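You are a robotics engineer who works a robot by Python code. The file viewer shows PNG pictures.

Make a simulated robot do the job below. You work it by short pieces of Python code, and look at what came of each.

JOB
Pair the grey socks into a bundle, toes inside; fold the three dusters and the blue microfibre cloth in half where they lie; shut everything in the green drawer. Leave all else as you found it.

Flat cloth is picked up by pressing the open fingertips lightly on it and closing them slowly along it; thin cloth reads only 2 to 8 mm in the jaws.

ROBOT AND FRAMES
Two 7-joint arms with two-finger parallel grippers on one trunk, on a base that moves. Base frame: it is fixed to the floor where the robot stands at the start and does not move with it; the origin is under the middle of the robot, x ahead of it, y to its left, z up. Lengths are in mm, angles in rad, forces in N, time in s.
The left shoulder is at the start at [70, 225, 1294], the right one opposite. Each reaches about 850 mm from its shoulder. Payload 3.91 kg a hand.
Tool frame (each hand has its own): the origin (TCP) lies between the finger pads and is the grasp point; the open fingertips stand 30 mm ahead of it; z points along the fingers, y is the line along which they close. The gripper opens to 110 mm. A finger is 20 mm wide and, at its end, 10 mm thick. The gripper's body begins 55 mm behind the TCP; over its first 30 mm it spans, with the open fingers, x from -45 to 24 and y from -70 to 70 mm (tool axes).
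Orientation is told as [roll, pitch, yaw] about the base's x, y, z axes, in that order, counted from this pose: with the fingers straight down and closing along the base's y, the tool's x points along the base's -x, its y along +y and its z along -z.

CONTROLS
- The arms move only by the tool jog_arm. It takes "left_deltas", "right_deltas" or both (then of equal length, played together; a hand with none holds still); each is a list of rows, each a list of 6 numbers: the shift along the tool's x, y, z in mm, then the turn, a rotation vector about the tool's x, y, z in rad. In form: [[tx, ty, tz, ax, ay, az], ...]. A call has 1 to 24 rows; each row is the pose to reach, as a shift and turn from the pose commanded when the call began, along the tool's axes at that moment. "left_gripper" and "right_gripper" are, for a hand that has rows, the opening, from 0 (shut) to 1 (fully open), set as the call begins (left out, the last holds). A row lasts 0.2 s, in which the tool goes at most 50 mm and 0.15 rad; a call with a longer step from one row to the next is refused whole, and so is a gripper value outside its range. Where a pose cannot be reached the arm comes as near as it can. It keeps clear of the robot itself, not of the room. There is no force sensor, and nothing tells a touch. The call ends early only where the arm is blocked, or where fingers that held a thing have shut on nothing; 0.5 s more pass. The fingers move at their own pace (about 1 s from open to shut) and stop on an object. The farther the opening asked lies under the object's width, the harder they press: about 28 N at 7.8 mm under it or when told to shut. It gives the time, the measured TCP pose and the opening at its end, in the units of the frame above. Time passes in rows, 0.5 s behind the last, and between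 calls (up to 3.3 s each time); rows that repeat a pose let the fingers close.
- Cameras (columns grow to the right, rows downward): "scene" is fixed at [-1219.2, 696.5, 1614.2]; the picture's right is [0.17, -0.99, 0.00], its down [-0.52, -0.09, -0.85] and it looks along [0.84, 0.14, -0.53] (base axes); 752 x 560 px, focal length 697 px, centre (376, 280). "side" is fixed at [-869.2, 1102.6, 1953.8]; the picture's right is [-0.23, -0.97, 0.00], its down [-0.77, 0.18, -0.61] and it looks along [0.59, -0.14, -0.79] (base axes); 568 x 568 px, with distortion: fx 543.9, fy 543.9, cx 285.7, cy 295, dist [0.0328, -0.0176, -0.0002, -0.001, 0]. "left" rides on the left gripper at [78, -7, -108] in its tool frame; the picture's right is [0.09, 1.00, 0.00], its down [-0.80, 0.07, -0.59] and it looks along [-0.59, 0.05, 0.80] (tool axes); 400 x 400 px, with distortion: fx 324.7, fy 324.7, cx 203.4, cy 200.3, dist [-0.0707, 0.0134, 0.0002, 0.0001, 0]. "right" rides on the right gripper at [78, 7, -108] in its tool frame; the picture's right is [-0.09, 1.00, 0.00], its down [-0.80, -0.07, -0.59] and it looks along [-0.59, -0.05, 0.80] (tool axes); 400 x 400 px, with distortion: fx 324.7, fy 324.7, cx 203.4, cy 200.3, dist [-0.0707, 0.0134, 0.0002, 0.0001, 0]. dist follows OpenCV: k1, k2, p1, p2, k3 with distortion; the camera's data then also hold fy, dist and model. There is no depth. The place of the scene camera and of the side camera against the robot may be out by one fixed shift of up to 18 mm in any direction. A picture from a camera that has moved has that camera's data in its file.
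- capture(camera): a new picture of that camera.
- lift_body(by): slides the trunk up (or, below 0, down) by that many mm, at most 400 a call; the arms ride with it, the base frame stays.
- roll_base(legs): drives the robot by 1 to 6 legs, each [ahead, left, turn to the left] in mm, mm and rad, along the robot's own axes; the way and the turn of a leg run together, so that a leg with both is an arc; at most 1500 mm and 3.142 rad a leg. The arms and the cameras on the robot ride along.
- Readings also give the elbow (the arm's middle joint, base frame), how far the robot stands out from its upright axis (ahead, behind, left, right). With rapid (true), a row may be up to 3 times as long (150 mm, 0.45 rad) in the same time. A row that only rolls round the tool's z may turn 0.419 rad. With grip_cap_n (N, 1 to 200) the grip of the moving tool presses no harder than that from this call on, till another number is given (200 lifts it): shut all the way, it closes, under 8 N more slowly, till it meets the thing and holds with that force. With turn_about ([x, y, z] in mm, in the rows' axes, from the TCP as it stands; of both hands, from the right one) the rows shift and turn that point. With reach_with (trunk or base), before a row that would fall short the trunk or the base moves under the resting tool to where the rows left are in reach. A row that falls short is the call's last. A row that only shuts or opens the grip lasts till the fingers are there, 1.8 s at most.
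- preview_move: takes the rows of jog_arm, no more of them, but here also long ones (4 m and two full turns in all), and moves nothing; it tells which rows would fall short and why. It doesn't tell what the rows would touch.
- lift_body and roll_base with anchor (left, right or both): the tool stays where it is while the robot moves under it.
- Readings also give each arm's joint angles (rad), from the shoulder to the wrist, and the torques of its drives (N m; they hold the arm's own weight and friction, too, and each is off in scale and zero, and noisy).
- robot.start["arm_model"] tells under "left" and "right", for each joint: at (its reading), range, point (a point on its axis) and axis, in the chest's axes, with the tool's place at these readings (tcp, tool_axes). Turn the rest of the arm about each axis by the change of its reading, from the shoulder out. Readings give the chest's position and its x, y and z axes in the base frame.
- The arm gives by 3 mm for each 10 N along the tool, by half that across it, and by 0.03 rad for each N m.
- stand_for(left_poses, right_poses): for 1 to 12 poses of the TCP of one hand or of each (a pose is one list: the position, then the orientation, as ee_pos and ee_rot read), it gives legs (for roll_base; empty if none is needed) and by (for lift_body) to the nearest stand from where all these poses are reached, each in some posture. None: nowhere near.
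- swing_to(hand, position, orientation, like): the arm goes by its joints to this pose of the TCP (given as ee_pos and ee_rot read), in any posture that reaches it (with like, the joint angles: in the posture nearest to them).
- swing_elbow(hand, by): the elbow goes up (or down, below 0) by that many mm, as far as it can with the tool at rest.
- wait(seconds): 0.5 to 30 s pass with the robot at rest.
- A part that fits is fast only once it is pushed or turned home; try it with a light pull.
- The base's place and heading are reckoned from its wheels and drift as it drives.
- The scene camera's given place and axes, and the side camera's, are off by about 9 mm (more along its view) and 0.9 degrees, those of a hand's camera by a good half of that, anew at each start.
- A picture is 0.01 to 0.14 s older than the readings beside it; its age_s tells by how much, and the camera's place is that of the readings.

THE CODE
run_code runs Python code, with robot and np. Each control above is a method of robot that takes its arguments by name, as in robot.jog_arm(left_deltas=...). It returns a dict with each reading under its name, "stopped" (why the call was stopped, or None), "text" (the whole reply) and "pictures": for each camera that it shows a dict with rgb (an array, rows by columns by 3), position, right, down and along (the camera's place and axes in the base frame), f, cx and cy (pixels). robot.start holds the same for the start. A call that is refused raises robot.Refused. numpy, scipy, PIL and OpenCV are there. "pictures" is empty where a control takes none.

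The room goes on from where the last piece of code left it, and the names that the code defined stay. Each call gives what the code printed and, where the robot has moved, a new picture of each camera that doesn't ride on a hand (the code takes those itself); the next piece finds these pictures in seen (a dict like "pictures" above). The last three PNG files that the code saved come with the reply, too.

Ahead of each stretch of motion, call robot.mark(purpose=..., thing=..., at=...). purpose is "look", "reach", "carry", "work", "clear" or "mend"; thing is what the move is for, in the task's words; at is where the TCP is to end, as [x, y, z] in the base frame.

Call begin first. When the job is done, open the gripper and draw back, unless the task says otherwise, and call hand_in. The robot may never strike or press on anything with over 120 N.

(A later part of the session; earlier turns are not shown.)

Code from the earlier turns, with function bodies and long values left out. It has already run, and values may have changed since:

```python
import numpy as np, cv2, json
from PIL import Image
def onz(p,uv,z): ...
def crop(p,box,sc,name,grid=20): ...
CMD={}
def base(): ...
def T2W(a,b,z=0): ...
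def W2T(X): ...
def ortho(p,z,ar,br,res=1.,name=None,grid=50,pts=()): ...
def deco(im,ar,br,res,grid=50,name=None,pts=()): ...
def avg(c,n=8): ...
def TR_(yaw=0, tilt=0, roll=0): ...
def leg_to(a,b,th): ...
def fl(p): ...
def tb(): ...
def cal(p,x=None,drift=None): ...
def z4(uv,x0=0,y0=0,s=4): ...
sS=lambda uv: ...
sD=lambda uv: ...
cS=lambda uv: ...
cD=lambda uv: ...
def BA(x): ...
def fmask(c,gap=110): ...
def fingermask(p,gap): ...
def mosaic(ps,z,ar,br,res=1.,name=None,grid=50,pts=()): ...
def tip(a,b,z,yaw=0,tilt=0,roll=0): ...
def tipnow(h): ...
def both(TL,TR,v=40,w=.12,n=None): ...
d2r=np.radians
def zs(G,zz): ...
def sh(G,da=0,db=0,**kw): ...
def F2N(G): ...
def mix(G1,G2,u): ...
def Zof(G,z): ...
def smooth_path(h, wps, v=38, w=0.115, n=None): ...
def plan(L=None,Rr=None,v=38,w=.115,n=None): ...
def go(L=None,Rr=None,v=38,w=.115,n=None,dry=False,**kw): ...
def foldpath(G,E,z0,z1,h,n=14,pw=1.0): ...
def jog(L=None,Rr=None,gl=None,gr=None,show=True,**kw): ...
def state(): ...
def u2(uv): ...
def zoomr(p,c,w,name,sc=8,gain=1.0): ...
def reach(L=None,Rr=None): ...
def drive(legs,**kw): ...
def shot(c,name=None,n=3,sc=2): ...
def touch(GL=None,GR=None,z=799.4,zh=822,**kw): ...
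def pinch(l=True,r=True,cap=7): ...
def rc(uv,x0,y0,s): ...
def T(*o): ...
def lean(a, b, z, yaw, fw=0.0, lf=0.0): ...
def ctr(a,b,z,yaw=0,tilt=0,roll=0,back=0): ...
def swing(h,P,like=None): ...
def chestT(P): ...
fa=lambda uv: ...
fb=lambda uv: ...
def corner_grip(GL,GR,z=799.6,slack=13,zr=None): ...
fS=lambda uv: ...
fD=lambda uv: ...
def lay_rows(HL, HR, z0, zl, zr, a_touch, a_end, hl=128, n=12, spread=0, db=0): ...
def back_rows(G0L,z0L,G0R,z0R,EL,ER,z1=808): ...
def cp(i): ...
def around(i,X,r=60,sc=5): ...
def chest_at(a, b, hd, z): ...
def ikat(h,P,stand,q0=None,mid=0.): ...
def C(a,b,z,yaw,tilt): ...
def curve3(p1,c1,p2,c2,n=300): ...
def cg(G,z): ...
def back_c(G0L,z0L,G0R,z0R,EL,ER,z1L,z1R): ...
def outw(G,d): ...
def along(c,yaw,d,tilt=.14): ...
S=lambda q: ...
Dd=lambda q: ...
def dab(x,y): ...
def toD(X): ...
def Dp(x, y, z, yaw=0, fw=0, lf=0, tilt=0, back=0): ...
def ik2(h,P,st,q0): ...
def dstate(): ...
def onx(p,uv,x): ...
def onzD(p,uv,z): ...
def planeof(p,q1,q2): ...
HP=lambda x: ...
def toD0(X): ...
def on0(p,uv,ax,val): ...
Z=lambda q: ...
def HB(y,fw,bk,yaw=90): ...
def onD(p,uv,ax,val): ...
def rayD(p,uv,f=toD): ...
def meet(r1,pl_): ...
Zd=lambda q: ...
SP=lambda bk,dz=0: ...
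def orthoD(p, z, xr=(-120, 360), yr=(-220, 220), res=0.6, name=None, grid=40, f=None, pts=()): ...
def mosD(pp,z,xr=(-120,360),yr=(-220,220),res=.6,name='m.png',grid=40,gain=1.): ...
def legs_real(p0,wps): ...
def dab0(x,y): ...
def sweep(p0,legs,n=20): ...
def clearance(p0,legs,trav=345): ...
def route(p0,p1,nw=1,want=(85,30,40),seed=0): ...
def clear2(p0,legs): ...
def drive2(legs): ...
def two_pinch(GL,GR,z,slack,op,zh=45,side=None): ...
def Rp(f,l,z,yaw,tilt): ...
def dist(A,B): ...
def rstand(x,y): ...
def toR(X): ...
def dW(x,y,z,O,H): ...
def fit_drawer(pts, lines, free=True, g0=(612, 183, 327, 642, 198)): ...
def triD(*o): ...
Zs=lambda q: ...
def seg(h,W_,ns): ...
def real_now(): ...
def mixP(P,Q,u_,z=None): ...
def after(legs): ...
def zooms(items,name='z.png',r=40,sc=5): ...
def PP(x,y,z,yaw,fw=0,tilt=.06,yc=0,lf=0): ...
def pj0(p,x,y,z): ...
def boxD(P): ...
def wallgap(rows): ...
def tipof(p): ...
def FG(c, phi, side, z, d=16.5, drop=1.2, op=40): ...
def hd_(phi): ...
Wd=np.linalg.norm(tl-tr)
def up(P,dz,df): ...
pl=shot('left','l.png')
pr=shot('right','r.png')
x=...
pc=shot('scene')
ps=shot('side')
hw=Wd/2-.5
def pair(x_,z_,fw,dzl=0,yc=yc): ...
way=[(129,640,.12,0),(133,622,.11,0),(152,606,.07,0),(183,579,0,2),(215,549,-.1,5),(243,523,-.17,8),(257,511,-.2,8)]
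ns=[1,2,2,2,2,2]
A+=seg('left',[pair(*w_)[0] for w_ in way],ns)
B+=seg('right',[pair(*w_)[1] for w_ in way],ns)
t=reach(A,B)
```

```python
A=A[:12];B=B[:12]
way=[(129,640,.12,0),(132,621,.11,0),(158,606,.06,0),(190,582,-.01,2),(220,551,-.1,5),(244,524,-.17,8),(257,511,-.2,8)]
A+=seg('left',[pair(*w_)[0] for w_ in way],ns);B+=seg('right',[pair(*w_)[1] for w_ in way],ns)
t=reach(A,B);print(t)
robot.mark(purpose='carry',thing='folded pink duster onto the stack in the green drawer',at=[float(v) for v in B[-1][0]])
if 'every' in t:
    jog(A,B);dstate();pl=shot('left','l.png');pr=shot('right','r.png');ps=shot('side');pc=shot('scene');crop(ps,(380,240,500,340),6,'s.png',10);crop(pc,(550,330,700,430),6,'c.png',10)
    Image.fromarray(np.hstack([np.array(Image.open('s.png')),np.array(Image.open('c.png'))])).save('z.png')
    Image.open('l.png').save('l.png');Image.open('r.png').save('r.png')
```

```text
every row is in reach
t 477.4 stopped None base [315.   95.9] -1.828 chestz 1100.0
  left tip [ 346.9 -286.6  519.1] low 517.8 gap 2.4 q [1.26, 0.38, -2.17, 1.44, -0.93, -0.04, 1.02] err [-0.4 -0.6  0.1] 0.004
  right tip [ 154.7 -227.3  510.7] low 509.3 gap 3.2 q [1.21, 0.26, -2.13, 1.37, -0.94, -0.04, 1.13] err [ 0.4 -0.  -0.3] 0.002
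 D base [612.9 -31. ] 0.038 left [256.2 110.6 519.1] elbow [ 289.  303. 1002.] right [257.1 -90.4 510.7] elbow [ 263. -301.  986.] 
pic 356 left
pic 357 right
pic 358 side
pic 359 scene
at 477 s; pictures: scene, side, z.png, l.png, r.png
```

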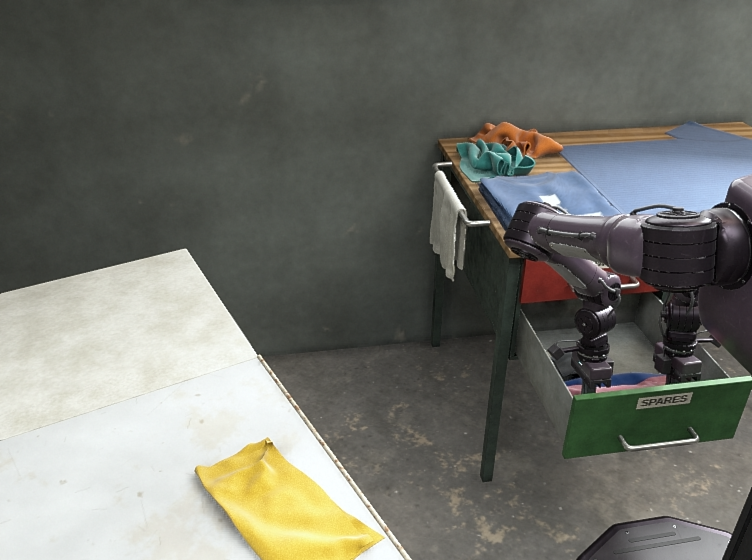

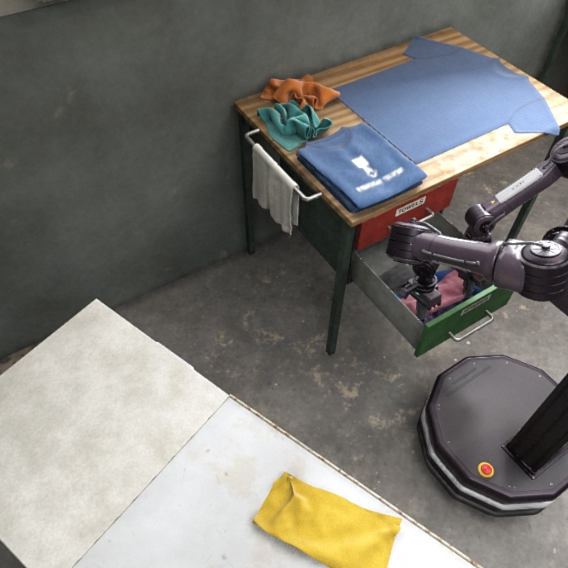

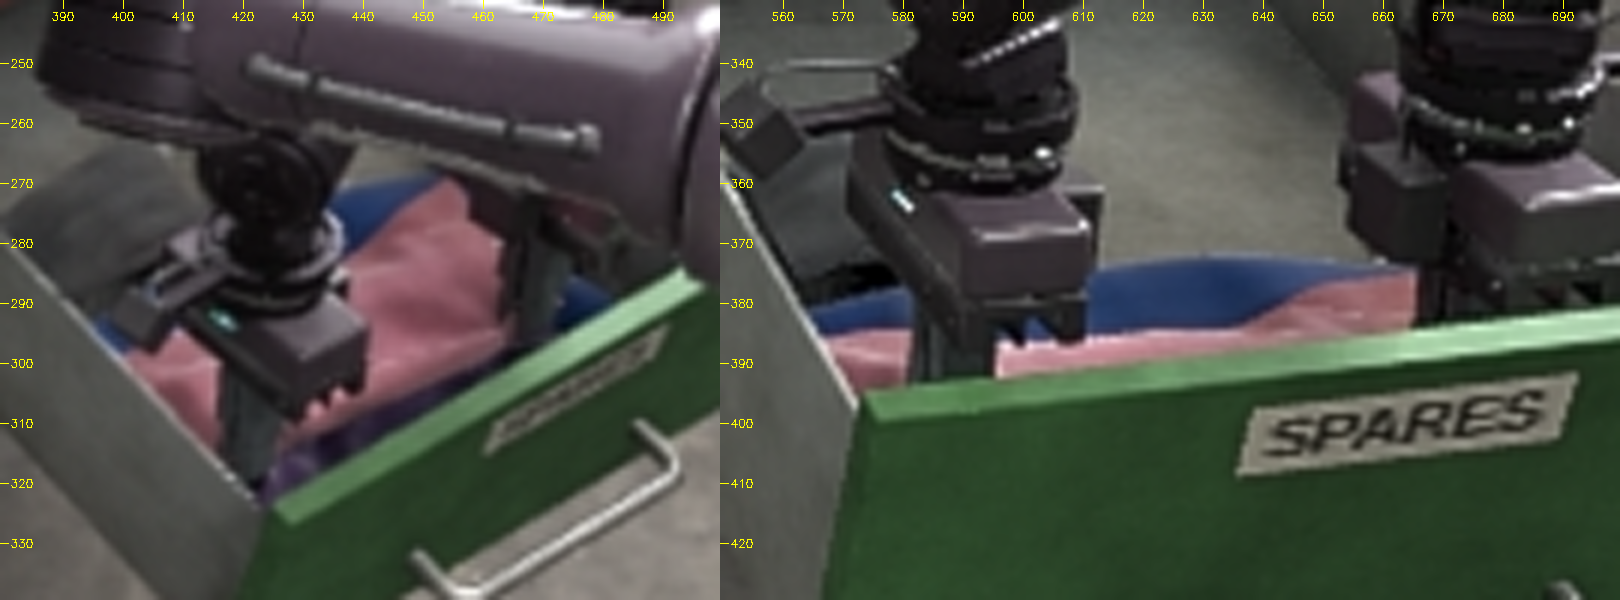

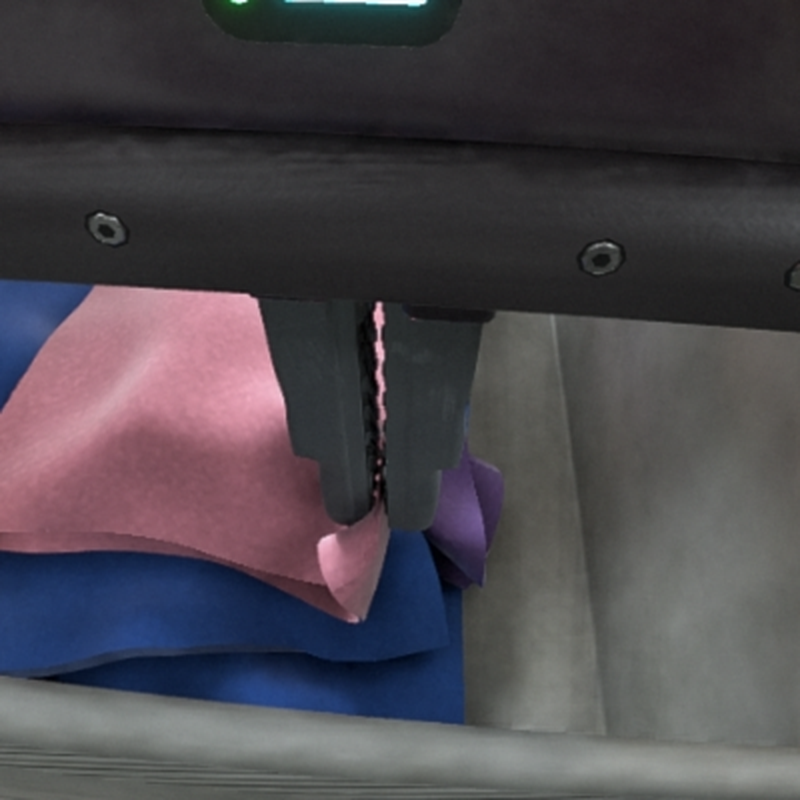

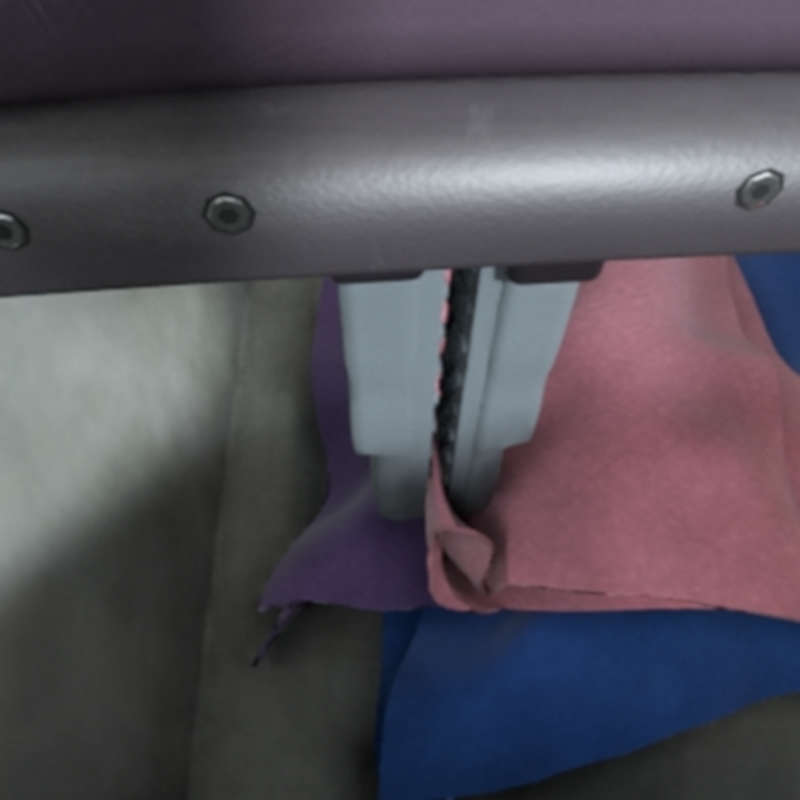

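```python
way=[(257,511,-.2,8),(258,510,-.21,8),(261,510,-.24,8),(269,512,-.31,8),(278,516,-.39,8),(281,530,-.41,7),(272,568,-.33,5),(252,610,-.2,3),(230,650,-.08,1),(215,685,0,0)]
A=seg('left',[pair(*w_)[0] for w_ in way],[1]*9);B=seg('right',[pair(*w_)[1] for w_ in way],[1]*9)
print(wallgap(A),wallgap(B));t=reach(A,B);print(t)
robot.mark(purpose='clear',thing='folded pink duster',at=[float(v) for v in B[-1][0]])
if 'every' in t and min(*wallgap(A),*wallgap(B))>7:
    jog(A,B,gl=22/110,gr=22/110,grip_cap_n=200);dstate();pl=shot('left','l.png');pr=shot('right','r.png')
    mosD([pl,pr],505,xr=(20,340),yr=(-200,200),res=.45,gain=1.3,grid=20)
```

```text
[27. 14.] [18. 14.]
every row is in reach
t 479.7 stopped None base [315.   95.9] -1.828 chestz 1100.3
  left tip [ 334.9 -326.9  685.3] low 685.2 gap 21.6 q [1.61, 0.58, -2.03, 1.9, -1.14, -0.12, 1.22] err [-0.1 -0.8  0.3] 0.005
  right tip [ 142.  -267.6  685. ] low 685.0 gap 22.0 q [1.56, 0.45, -1.97, 1.86, -1.18, -0.13, 1.38] err [-0.2 -0.1  0. ] 0.004
 D base [612.9 -31. ] 0.038 left [214.2 111.  685.3] elbow [ 298.  359. 1101.] right [214.9 -90.9 685. ] elbow [ 254. -354. 1090.] 
pic 360 left
pic 361 right
at 480 s; pictures: scene, side, l.png, r.png, m.png
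```

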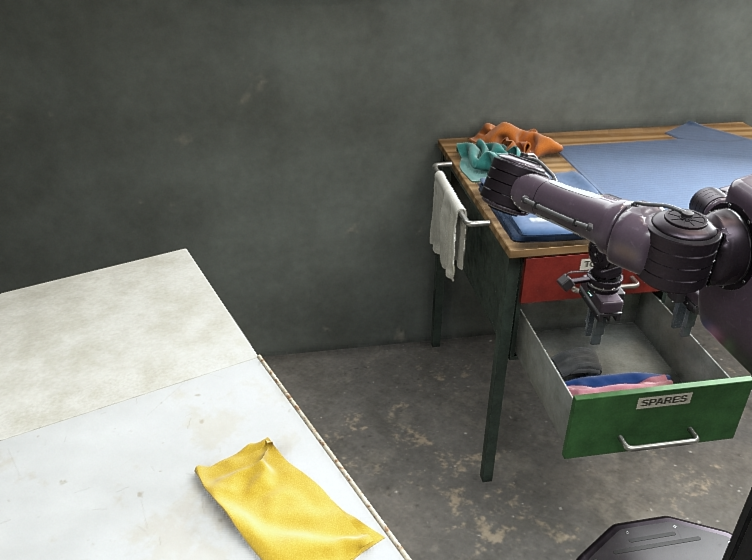

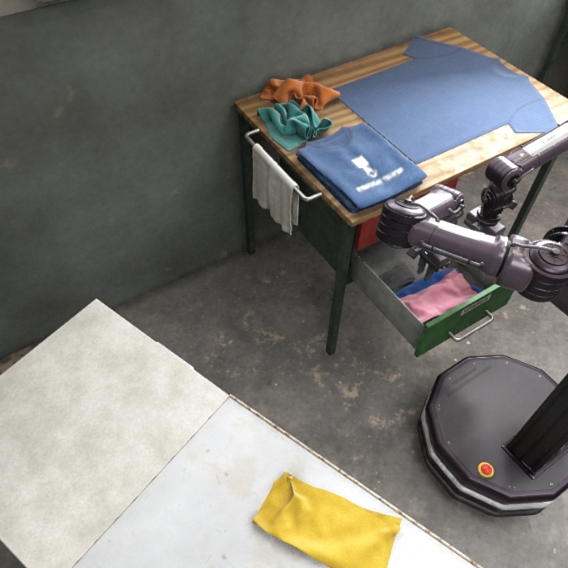

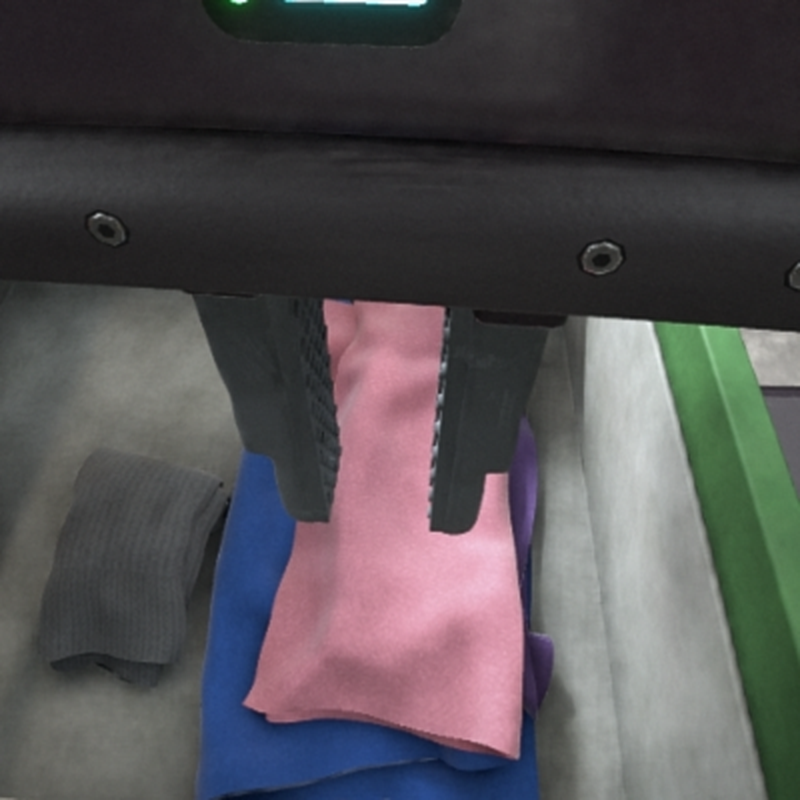

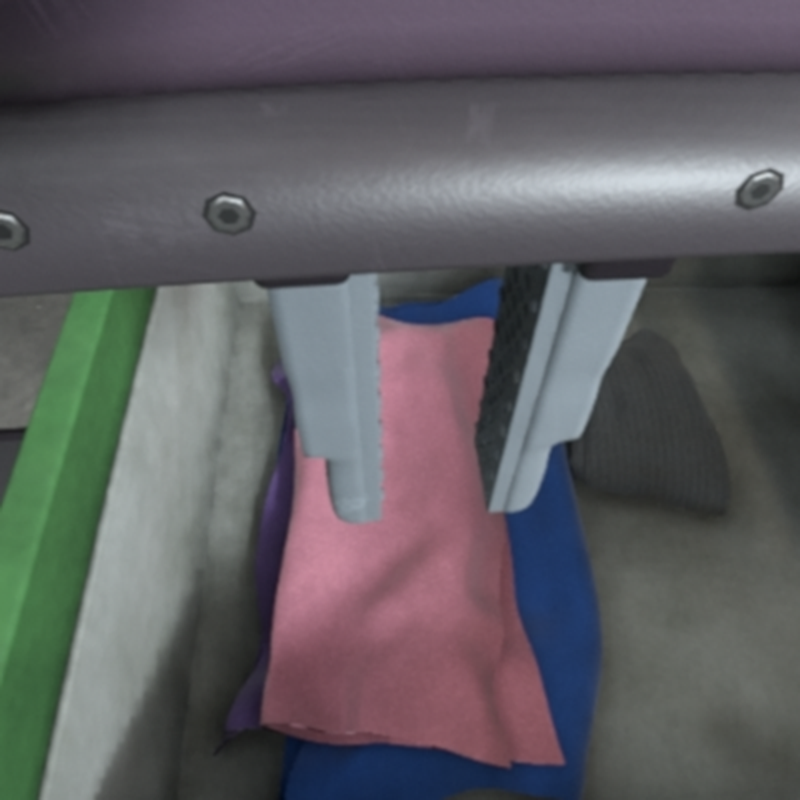

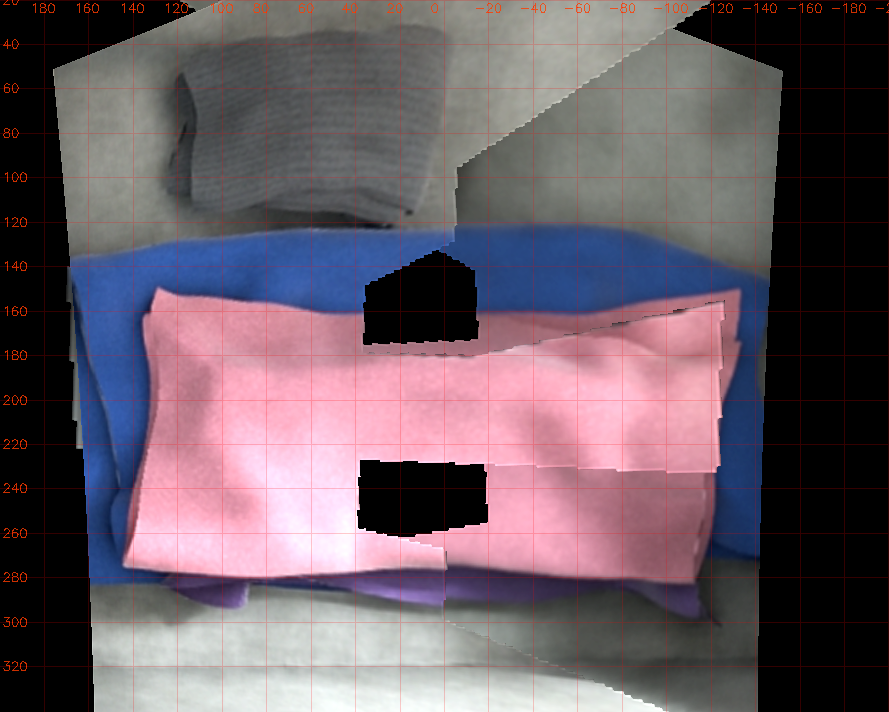

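```python
REAL=real_now();print(REAL)
for TGT in([660,-100,0.],[650,-60,-.08],[670,-140,.08]):
    legs=route(REAL,TGT,1,want=(85,30,40))
L_=legs_real(REAL,[(660,-100,0.)]);print(np.round(L_,2),clear2(REAL,L_))
```

```text
[304.82812269 121.41547697  -1.87153714]
[[659.99, -99.99, -1.85], [660.0, -100.0, 0.0]] [[109.61, 403.92, 0.02], [0.02, -0.0, 1.85]] [ 52.  52. 294.] 44.6
[[649.9, -59.85, -1.84], [650.0, -60.0, -0.08]] [[77.87, 381.95, 0.04], [0.21, -0.01, 1.76]] [ 81.  62. 322.] 8.9
[[682.15, -56.28, -0.09], [670.0, -140.0, 0.08]] [[409.74, 245.83, 1.78], [-11.76, -83.88, 0.17]] [ 63.  30. 246.] 26.7
[[452.09 179.69   1.87]] (np.float64(16.351665740132887), np.float64(52.0), np.float64(212.95126170736836))
at 480 s; pictures: none, as the robot has not moved
```

```python
for TGT in([660,-40,-.1],[670,-20,-.15],[670,0,-.15],[680,20,-.2],[660,20,-.2],[670,50,-.25]):
    L_=legs_real(REAL,[tuple(TGT)]);print(TGT,np.round(L_,2),np.round(clear2(REAL,L_)))
legs=route(REAL,[665,-20,-.13],1,want=(85,30,40))
```

```text
[660, -40, -0.1] [[378.26 236.73   1.77]] [ 68.  52. 258.]
[670, -20, -0.15] [[356.18 265.91   1.72]] [ 87.  42. 273.]
[670, 0, -0.15] [[336.94 277.97   1.72]] [ 99.  42. 286.]
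[680, 20, -0.2] [[313.81 305.36   1.67]] [118.  32. 298.]
[660, 20, -0.2] [[302.32 285.98   1.67]] [115.  52. 300.]
[670, 50, -0.25] [[269.14 317.49   1.62]] [140.  42. 318.]
[[664.98, -19.99, -1.86], [665.0, -20.0, -0.13]] [[30.86, 385.68, 0.01], [0.03, 0.02, 1.73]] [131.  47. 357.] 8.2
at 480 s; pictures: none, as the robot has not moved
```

```python
TGT=np.array([668,-3,-.15]);legs=[[float(v) for v in legs_real(REAL,[tuple(TGT)])[0]]];print(legs,clear2(REAL,legs))
x_,y_,h_=after(legs)
robot.mark(purpose='reach',thing='folded yellow duster',at=[float(x_+522*np.cos(h_)+122*np.sin(h_)),float(y_+522*np.sin(h_)-122*np.cos(h_)),833.])
ok=go([Rp(410,120,800,-84,0),Rp(462,68,897,-73,0)],[Rp(420,-80,800,98,0),Rp(522,-122,897,107,0)],v=40,w=.13,gl=40/110,gr=40/110)
if ok:
    r=drive2(legs)
    pl=shot('left','l.png');pr=shot('right','r.png')
    m=mosaic([pl,pr],803,(980,1280),(-300,110),.45,'m.png',25)
```

```text
[[338.6238576231892, 274.23500433809556, 1.7215371413417215]] (np.float64(96.93476480726139), np.float64(43.999999999999886), np.float64(284.014692798993))
t 482.0 stopped None base [315.   95.9] -1.828 chestz 1099.9
  left tip [ 262.6 -369.   896.8] low 896.7 gap 40.4 q [2.18, 0.35, -2.03, 1.78, -1.23, 0.5, 1.68] err [-0.7 -0.7 -0.2] 0.002
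  right tip [  64.9 -378.2  897.4] low 897.3 gap 40.0 q [2.17, 0.39, -2.13, 1.59, -1.25, 0.54, 0.83] err [ 0.5 -0.3  0.4] 0.006
t 486.5 stopped None base [678.7  -2.1] -0.11 chestz 1099.9
  left tip [1150.4    9.7  896.9] low 896.8 gap 40.4 q [2.18, 0.35, -2.03, 1.78, -1.23, 0.5, 1.69] err [ 0. -0.  0.] 0.0
  right tip [1188.4 -184.4  897.2] low 897.1 gap 40.0 q [2.17, 0.39, -2.13, 1.59, -1.25, 0.54, 0.83] err [ 0. -0.  0.] 0.0
time: 486.5 | left_ee_pos: [-730.2, 888.9, 926.9] | left_ee_rot: [0.002, -0.002, 0.864] | left_finger_gap: 40.4 | left_joint angles: [2.183, 0.353, -2.026, 1.784, -1.22
pic 362 left
pic 363 right
at 486 s; pictures: scene, side, l.png, r.png, m.png
```

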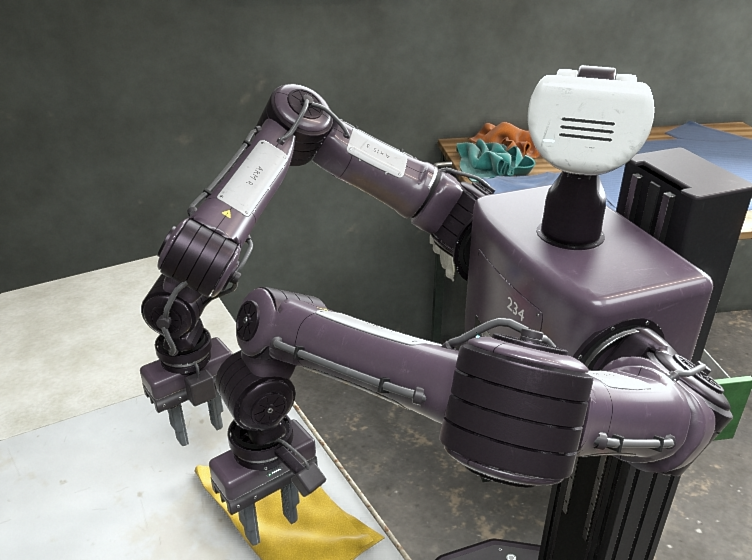

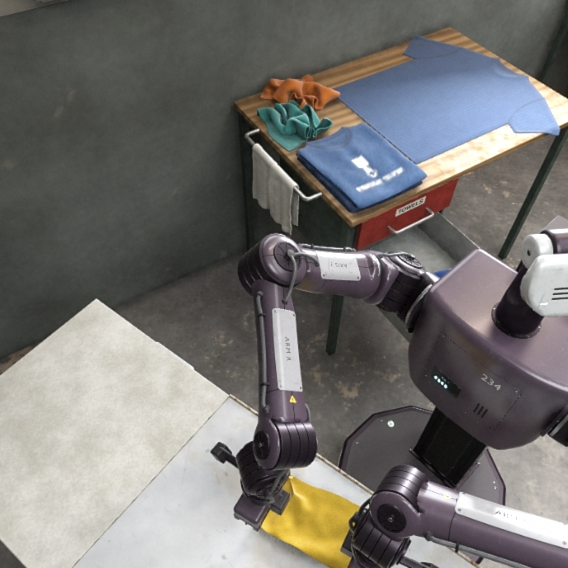

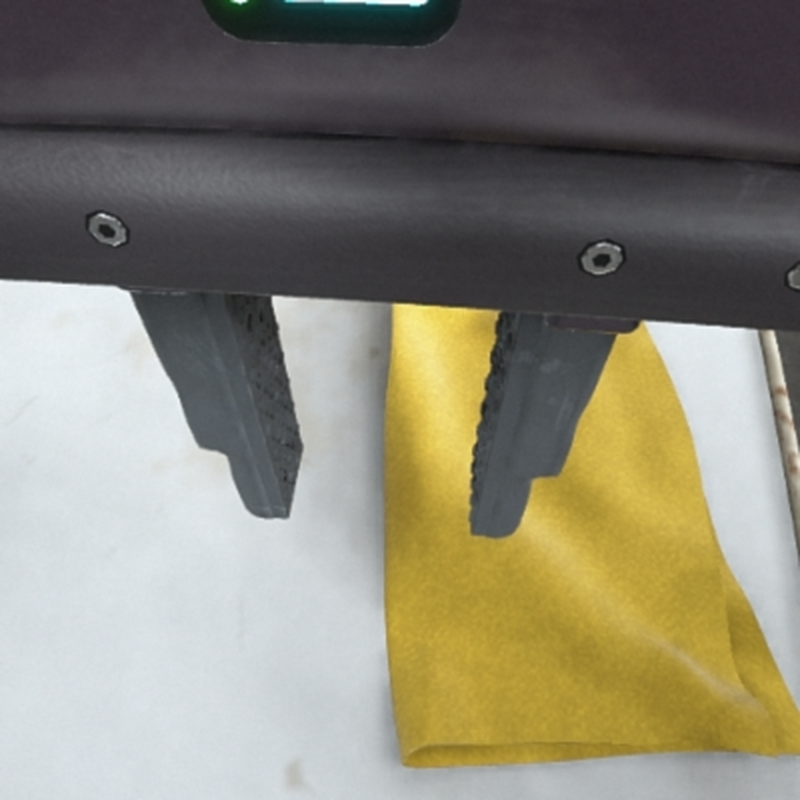

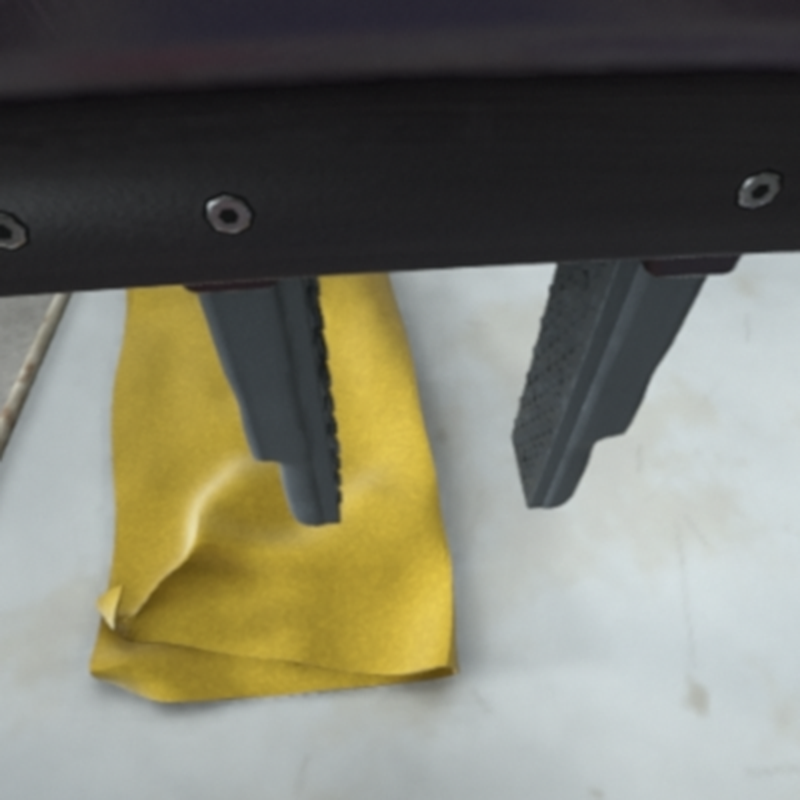

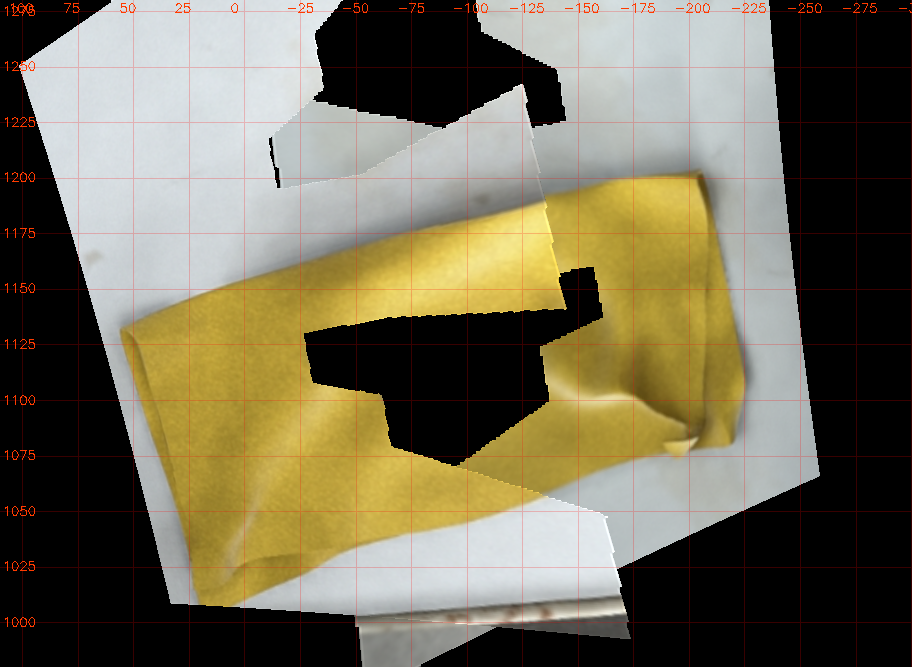

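```python
for uv in[(403,765),(392,700),(386,620),(385,540)]: print('L',W2T(onz(pl,u2(uv),807)).round(1))
for uv in[(457,672),(453,600),(448,550),(438,490)]: print('R',W2T(onz(pr,u2(uv),807)).round(1))
cL,cR=(1146,21),(1199.5,-173);phL,phR=-162,-169
kw=dict(d=20.5,op=50,drop=1.4)
P=FG(cL,phL,1,800,**kw)
for s_ in(1,-1): print(W2T(P[0]+P[1]@np.array([0,30*s_,30.])).round(1))
A,B=plan([FG(cL,phL,1,845,**kw),FG(cL,phL,1,814,**kw)],[FG(cR,phR,-1,845,**kw),FG(cR,phR,-1,814,**kw)],v=26)
A+=[FG(cL,phL,1,z_,**kw) for z_ in(804.5,800.6)];B+=[FG(cR,phR,-1,z_,**kw) for z_ in(804.5,800.6)]
t=reach(A,B);print(len(A),t)
robot.mark(purpose='reach',thing='folded yellow duster',at=[float(v) for v in B[-1][0]])
if 'every' in t:
    jog(A,B,gl=50/110,gr=50/110,grip_cap_n=200);pl=shot('left','l.png');pr=shot('right','r.png')
```

```text
L [1131.7   56.6  807. ]
L [1140.3   38.9  807. ]
L [1149.6   13.9  807. ]
L [1158.4  -15.2  807. ]
R [1203.2 -206.   807. ]
R [1200.6 -181.8  807. ]
R [1197.8 -163.4  807. ]
R [1192.7 -139.1  807. ]
[1155.    23.9  799.3]
[1098.     5.4  800.7]
7 every row is in reach
t 488.2 stopped None base [678.6  -2.3] -0.11 chestz 1100.5
  left tip [1126.    14.1  801.7] low 801.0 gap 50.4 q [1.99, 0.37, -2.09, 1.85, -1.12, 0.3, 1.87] err [-0.4 -0.6  1.1] 0.001
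  right tip [1179.  -177.5  802.1] low 801.5 gap 50.0 q [1.98, 0.37, -2.18, 1.6, -1.12, 0.38, 0.89] err [-0.5 -0.6  1.5] 0.005
pic 364 left
pic 365 right
at 488 s; pictures: scene, side, l.png, r.png
```

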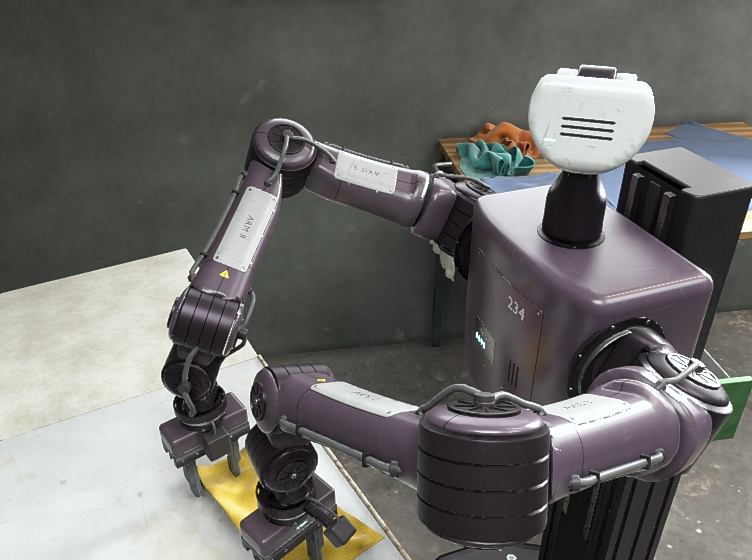

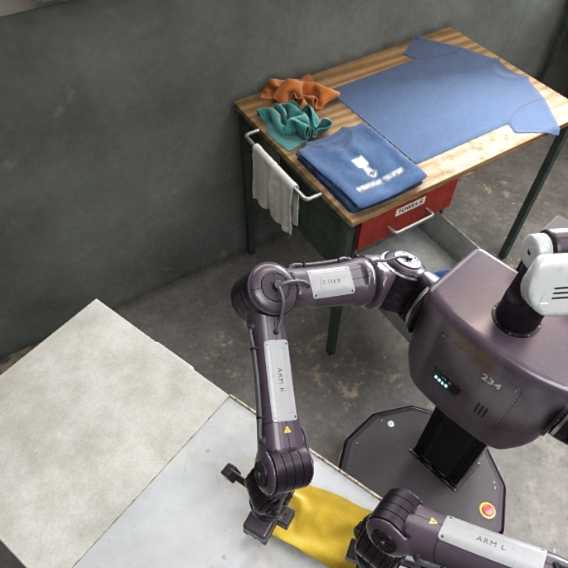

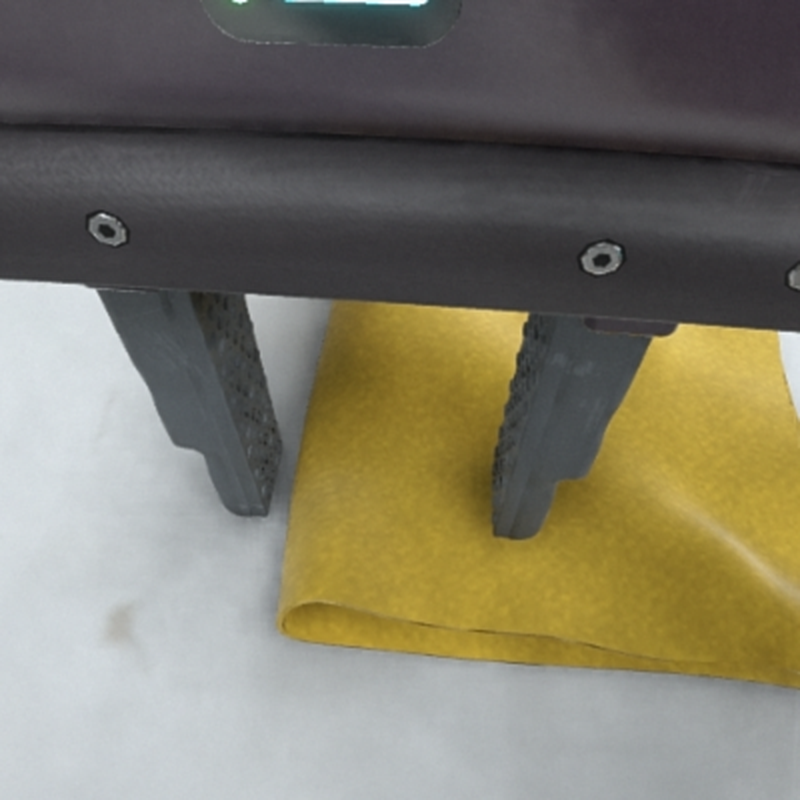

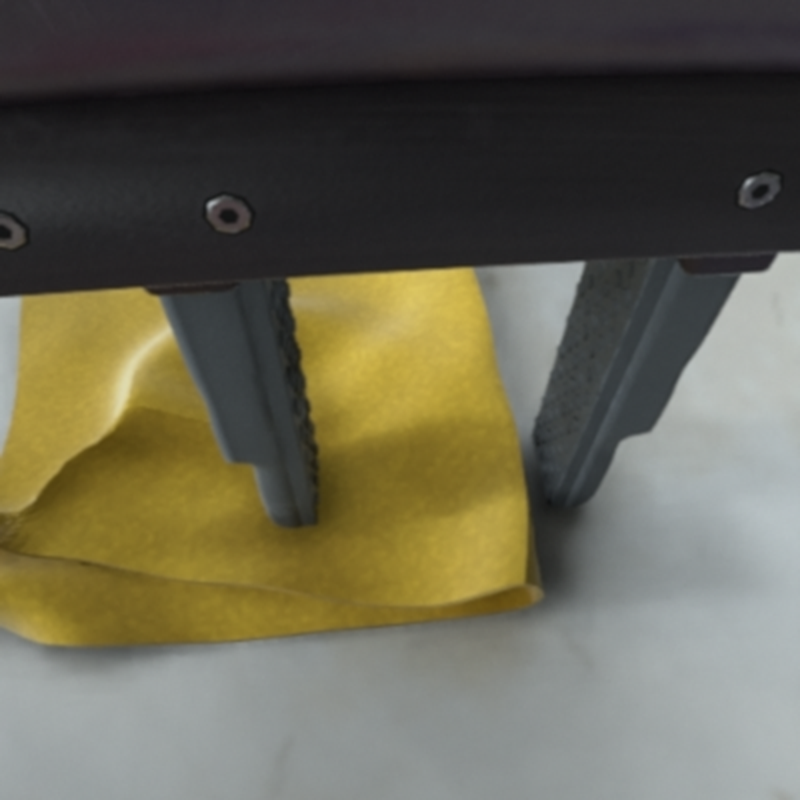

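```python
pinch()
pl=shot('left','l.png');pr=shot('right','r.png')
```

```text
t 491.8 stopped None base [678.6  -2.3] -0.11 chestz 1100.3
  left tip [1126.8   14.3  802. ] low 801.8 gap 10.4 q [1.99, 0.37, -2.08, 1.85, -1.12, 0.3, 1.87] err [ 0.2 -0.4  1.4] 0.0
  right tip [1179.4 -177.1  802.4] low 802.2 gap 3.2 q [1.98, 0.37, -2.17, 1.6, -1.13, 0.38, 0.88] err [-0.  -0.2  1.8] 0.002
pic 366 left
pic 367 right
at 492 s; pictures: scene, side, l.png, r.png
```

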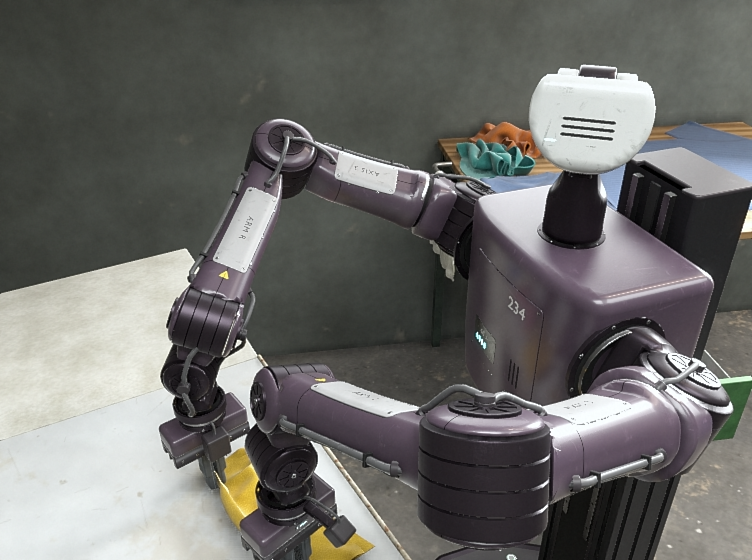

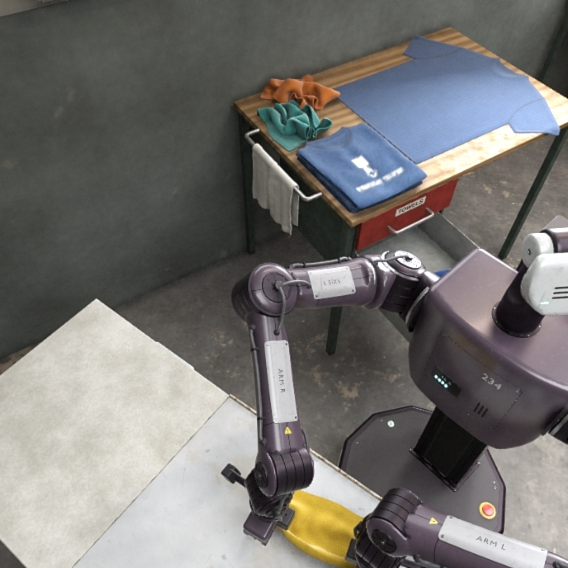

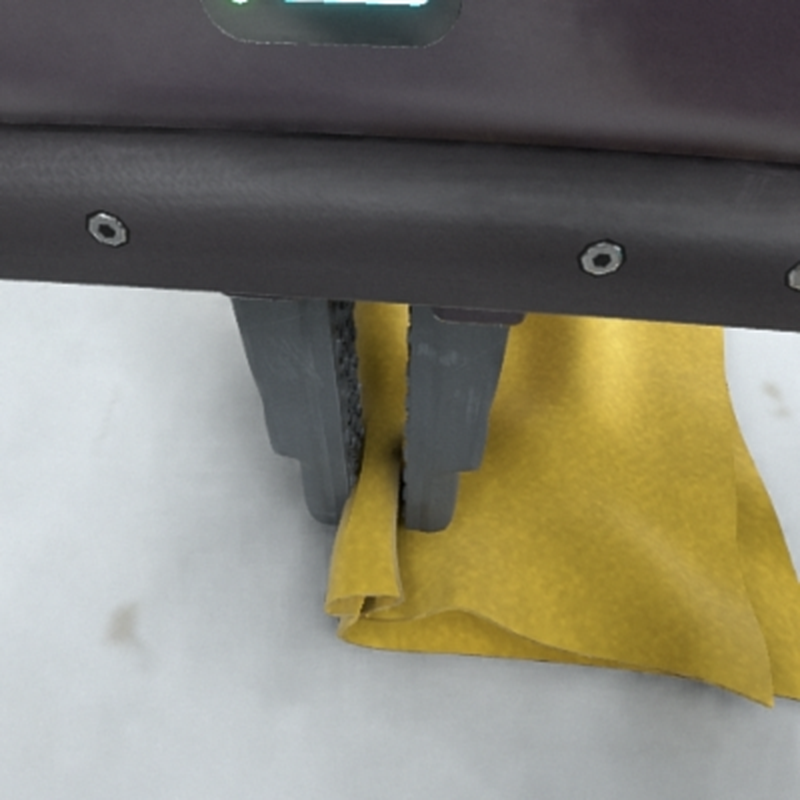

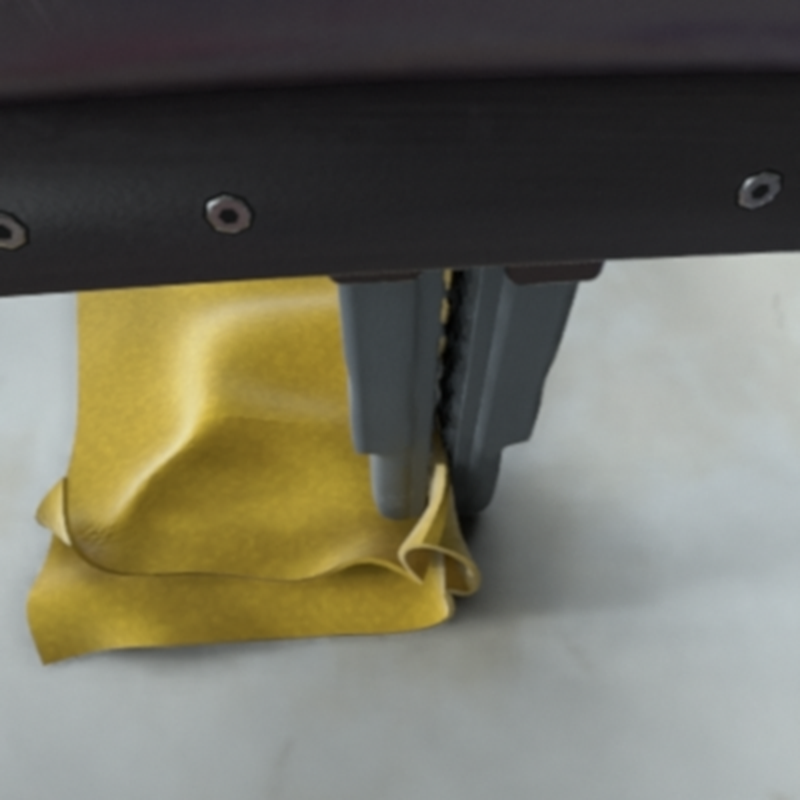

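```python
jog([FG(cL,phL,1,801.6,**kw)]*2,None,gl=0,grip_cap_n=200)
pl=shot('left','l.png')
```

```text
t 492.8 stopped None base [678.6  -2.3] -0.11 chestz 1100.3
  left tip [1126.4   14.   802.5] low 802.3 gap 7.6 q [1.99, 0.37, -2.08, 1.85, -1.12, 0.3, 1.87] err [-0.1 -0.6  0.9] 0.0
  right tip [1179.4 -177.1  802.4] low 802.2 gap 3.6 q [1.98, 0.37, -2.17, 1.6, -1.13, 0.38, 0.88] err [-0.  -0.2  1.8] 0.004
pic 368 left
at 493 s; pictures: scene, side, l.png
```

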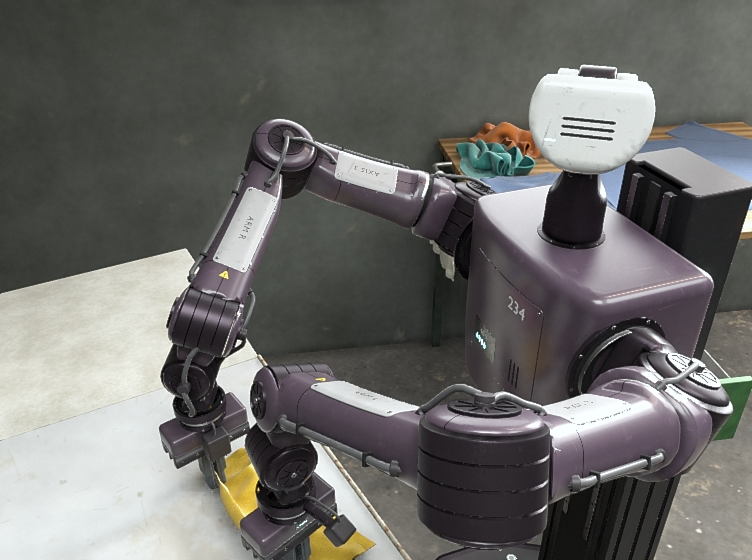

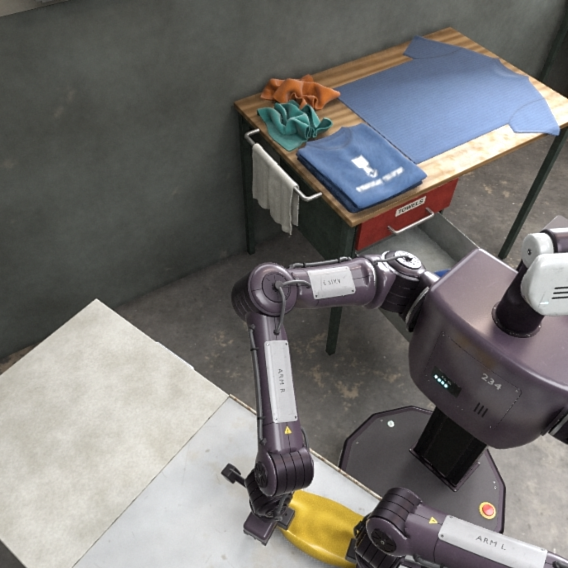

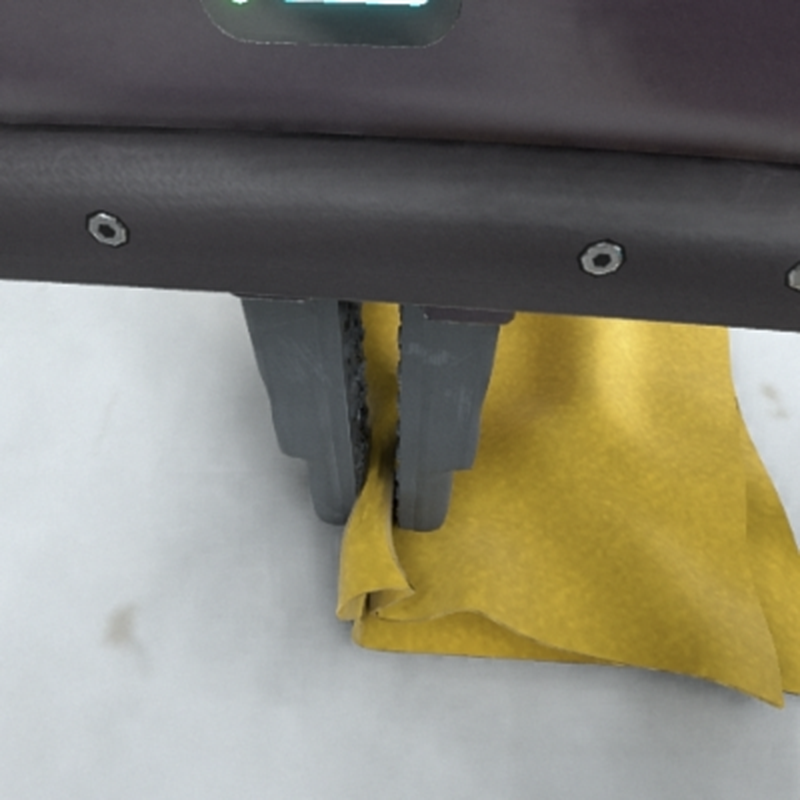

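```python
PL,PR=CMD['left'],CMD['right']
tl=PL[0]+30*PL[1][:,2];tr=PR[0]+30*PR[1][:,2];Wd=np.linalg.norm(tl-tr);print(Wd,toR(tl),toR(tr))
LC=Rp(440,Wd/2-.5,1010,-87,0);RC=Rp(440,-Wd/2+.5,1010,86,0)
robot.mark(purpose='carry',thing='folded yellow duster',at=[float(v) for v in RC[0]])
fwd=T2W(np.cos(d2r(15.4)),np.sin(d2r(15.4)),0)-T2W(0,0,0)
st_=[(8,-1),(24,-4),(46,-10),(68,-18),(84,-25)]
A=[up(PL,*s) for s in st_];B=[up(PR,*s) for s in st_]
t=reach(A,B);print(t)
jog(A,B,gl=0,gr=0,grip_cap_n=22);pl=shot('left','l.png');pr=shot('right','r.png')
```

```text
198.74162064628823 [443.  66. 802.] [ 517. -119.  801.]
every row is in reach
t 495.0 stopped None base [678.6  -2.3] -0.11 chestz 1099.4
  left tip [1101.2    8.1  885.5] low 885.3 gap 3.0 q [2.15, 0.4, -1.95, 1.95, -1.24, 0.46, 1.94] err [-1.2 -0.  -0.1] 0.003
  right tip [1155.1 -184.4  884.7] low 884.5 gap 3.0 q [2.17, 0.45, -2.11, 1.72, -1.25, 0.5, 0.89] err [-0.2 -0.8  0.1] 0.004
pic 369 left
pic 370 right
at 495 s; pictures: scene, side, l.png, r.png
```

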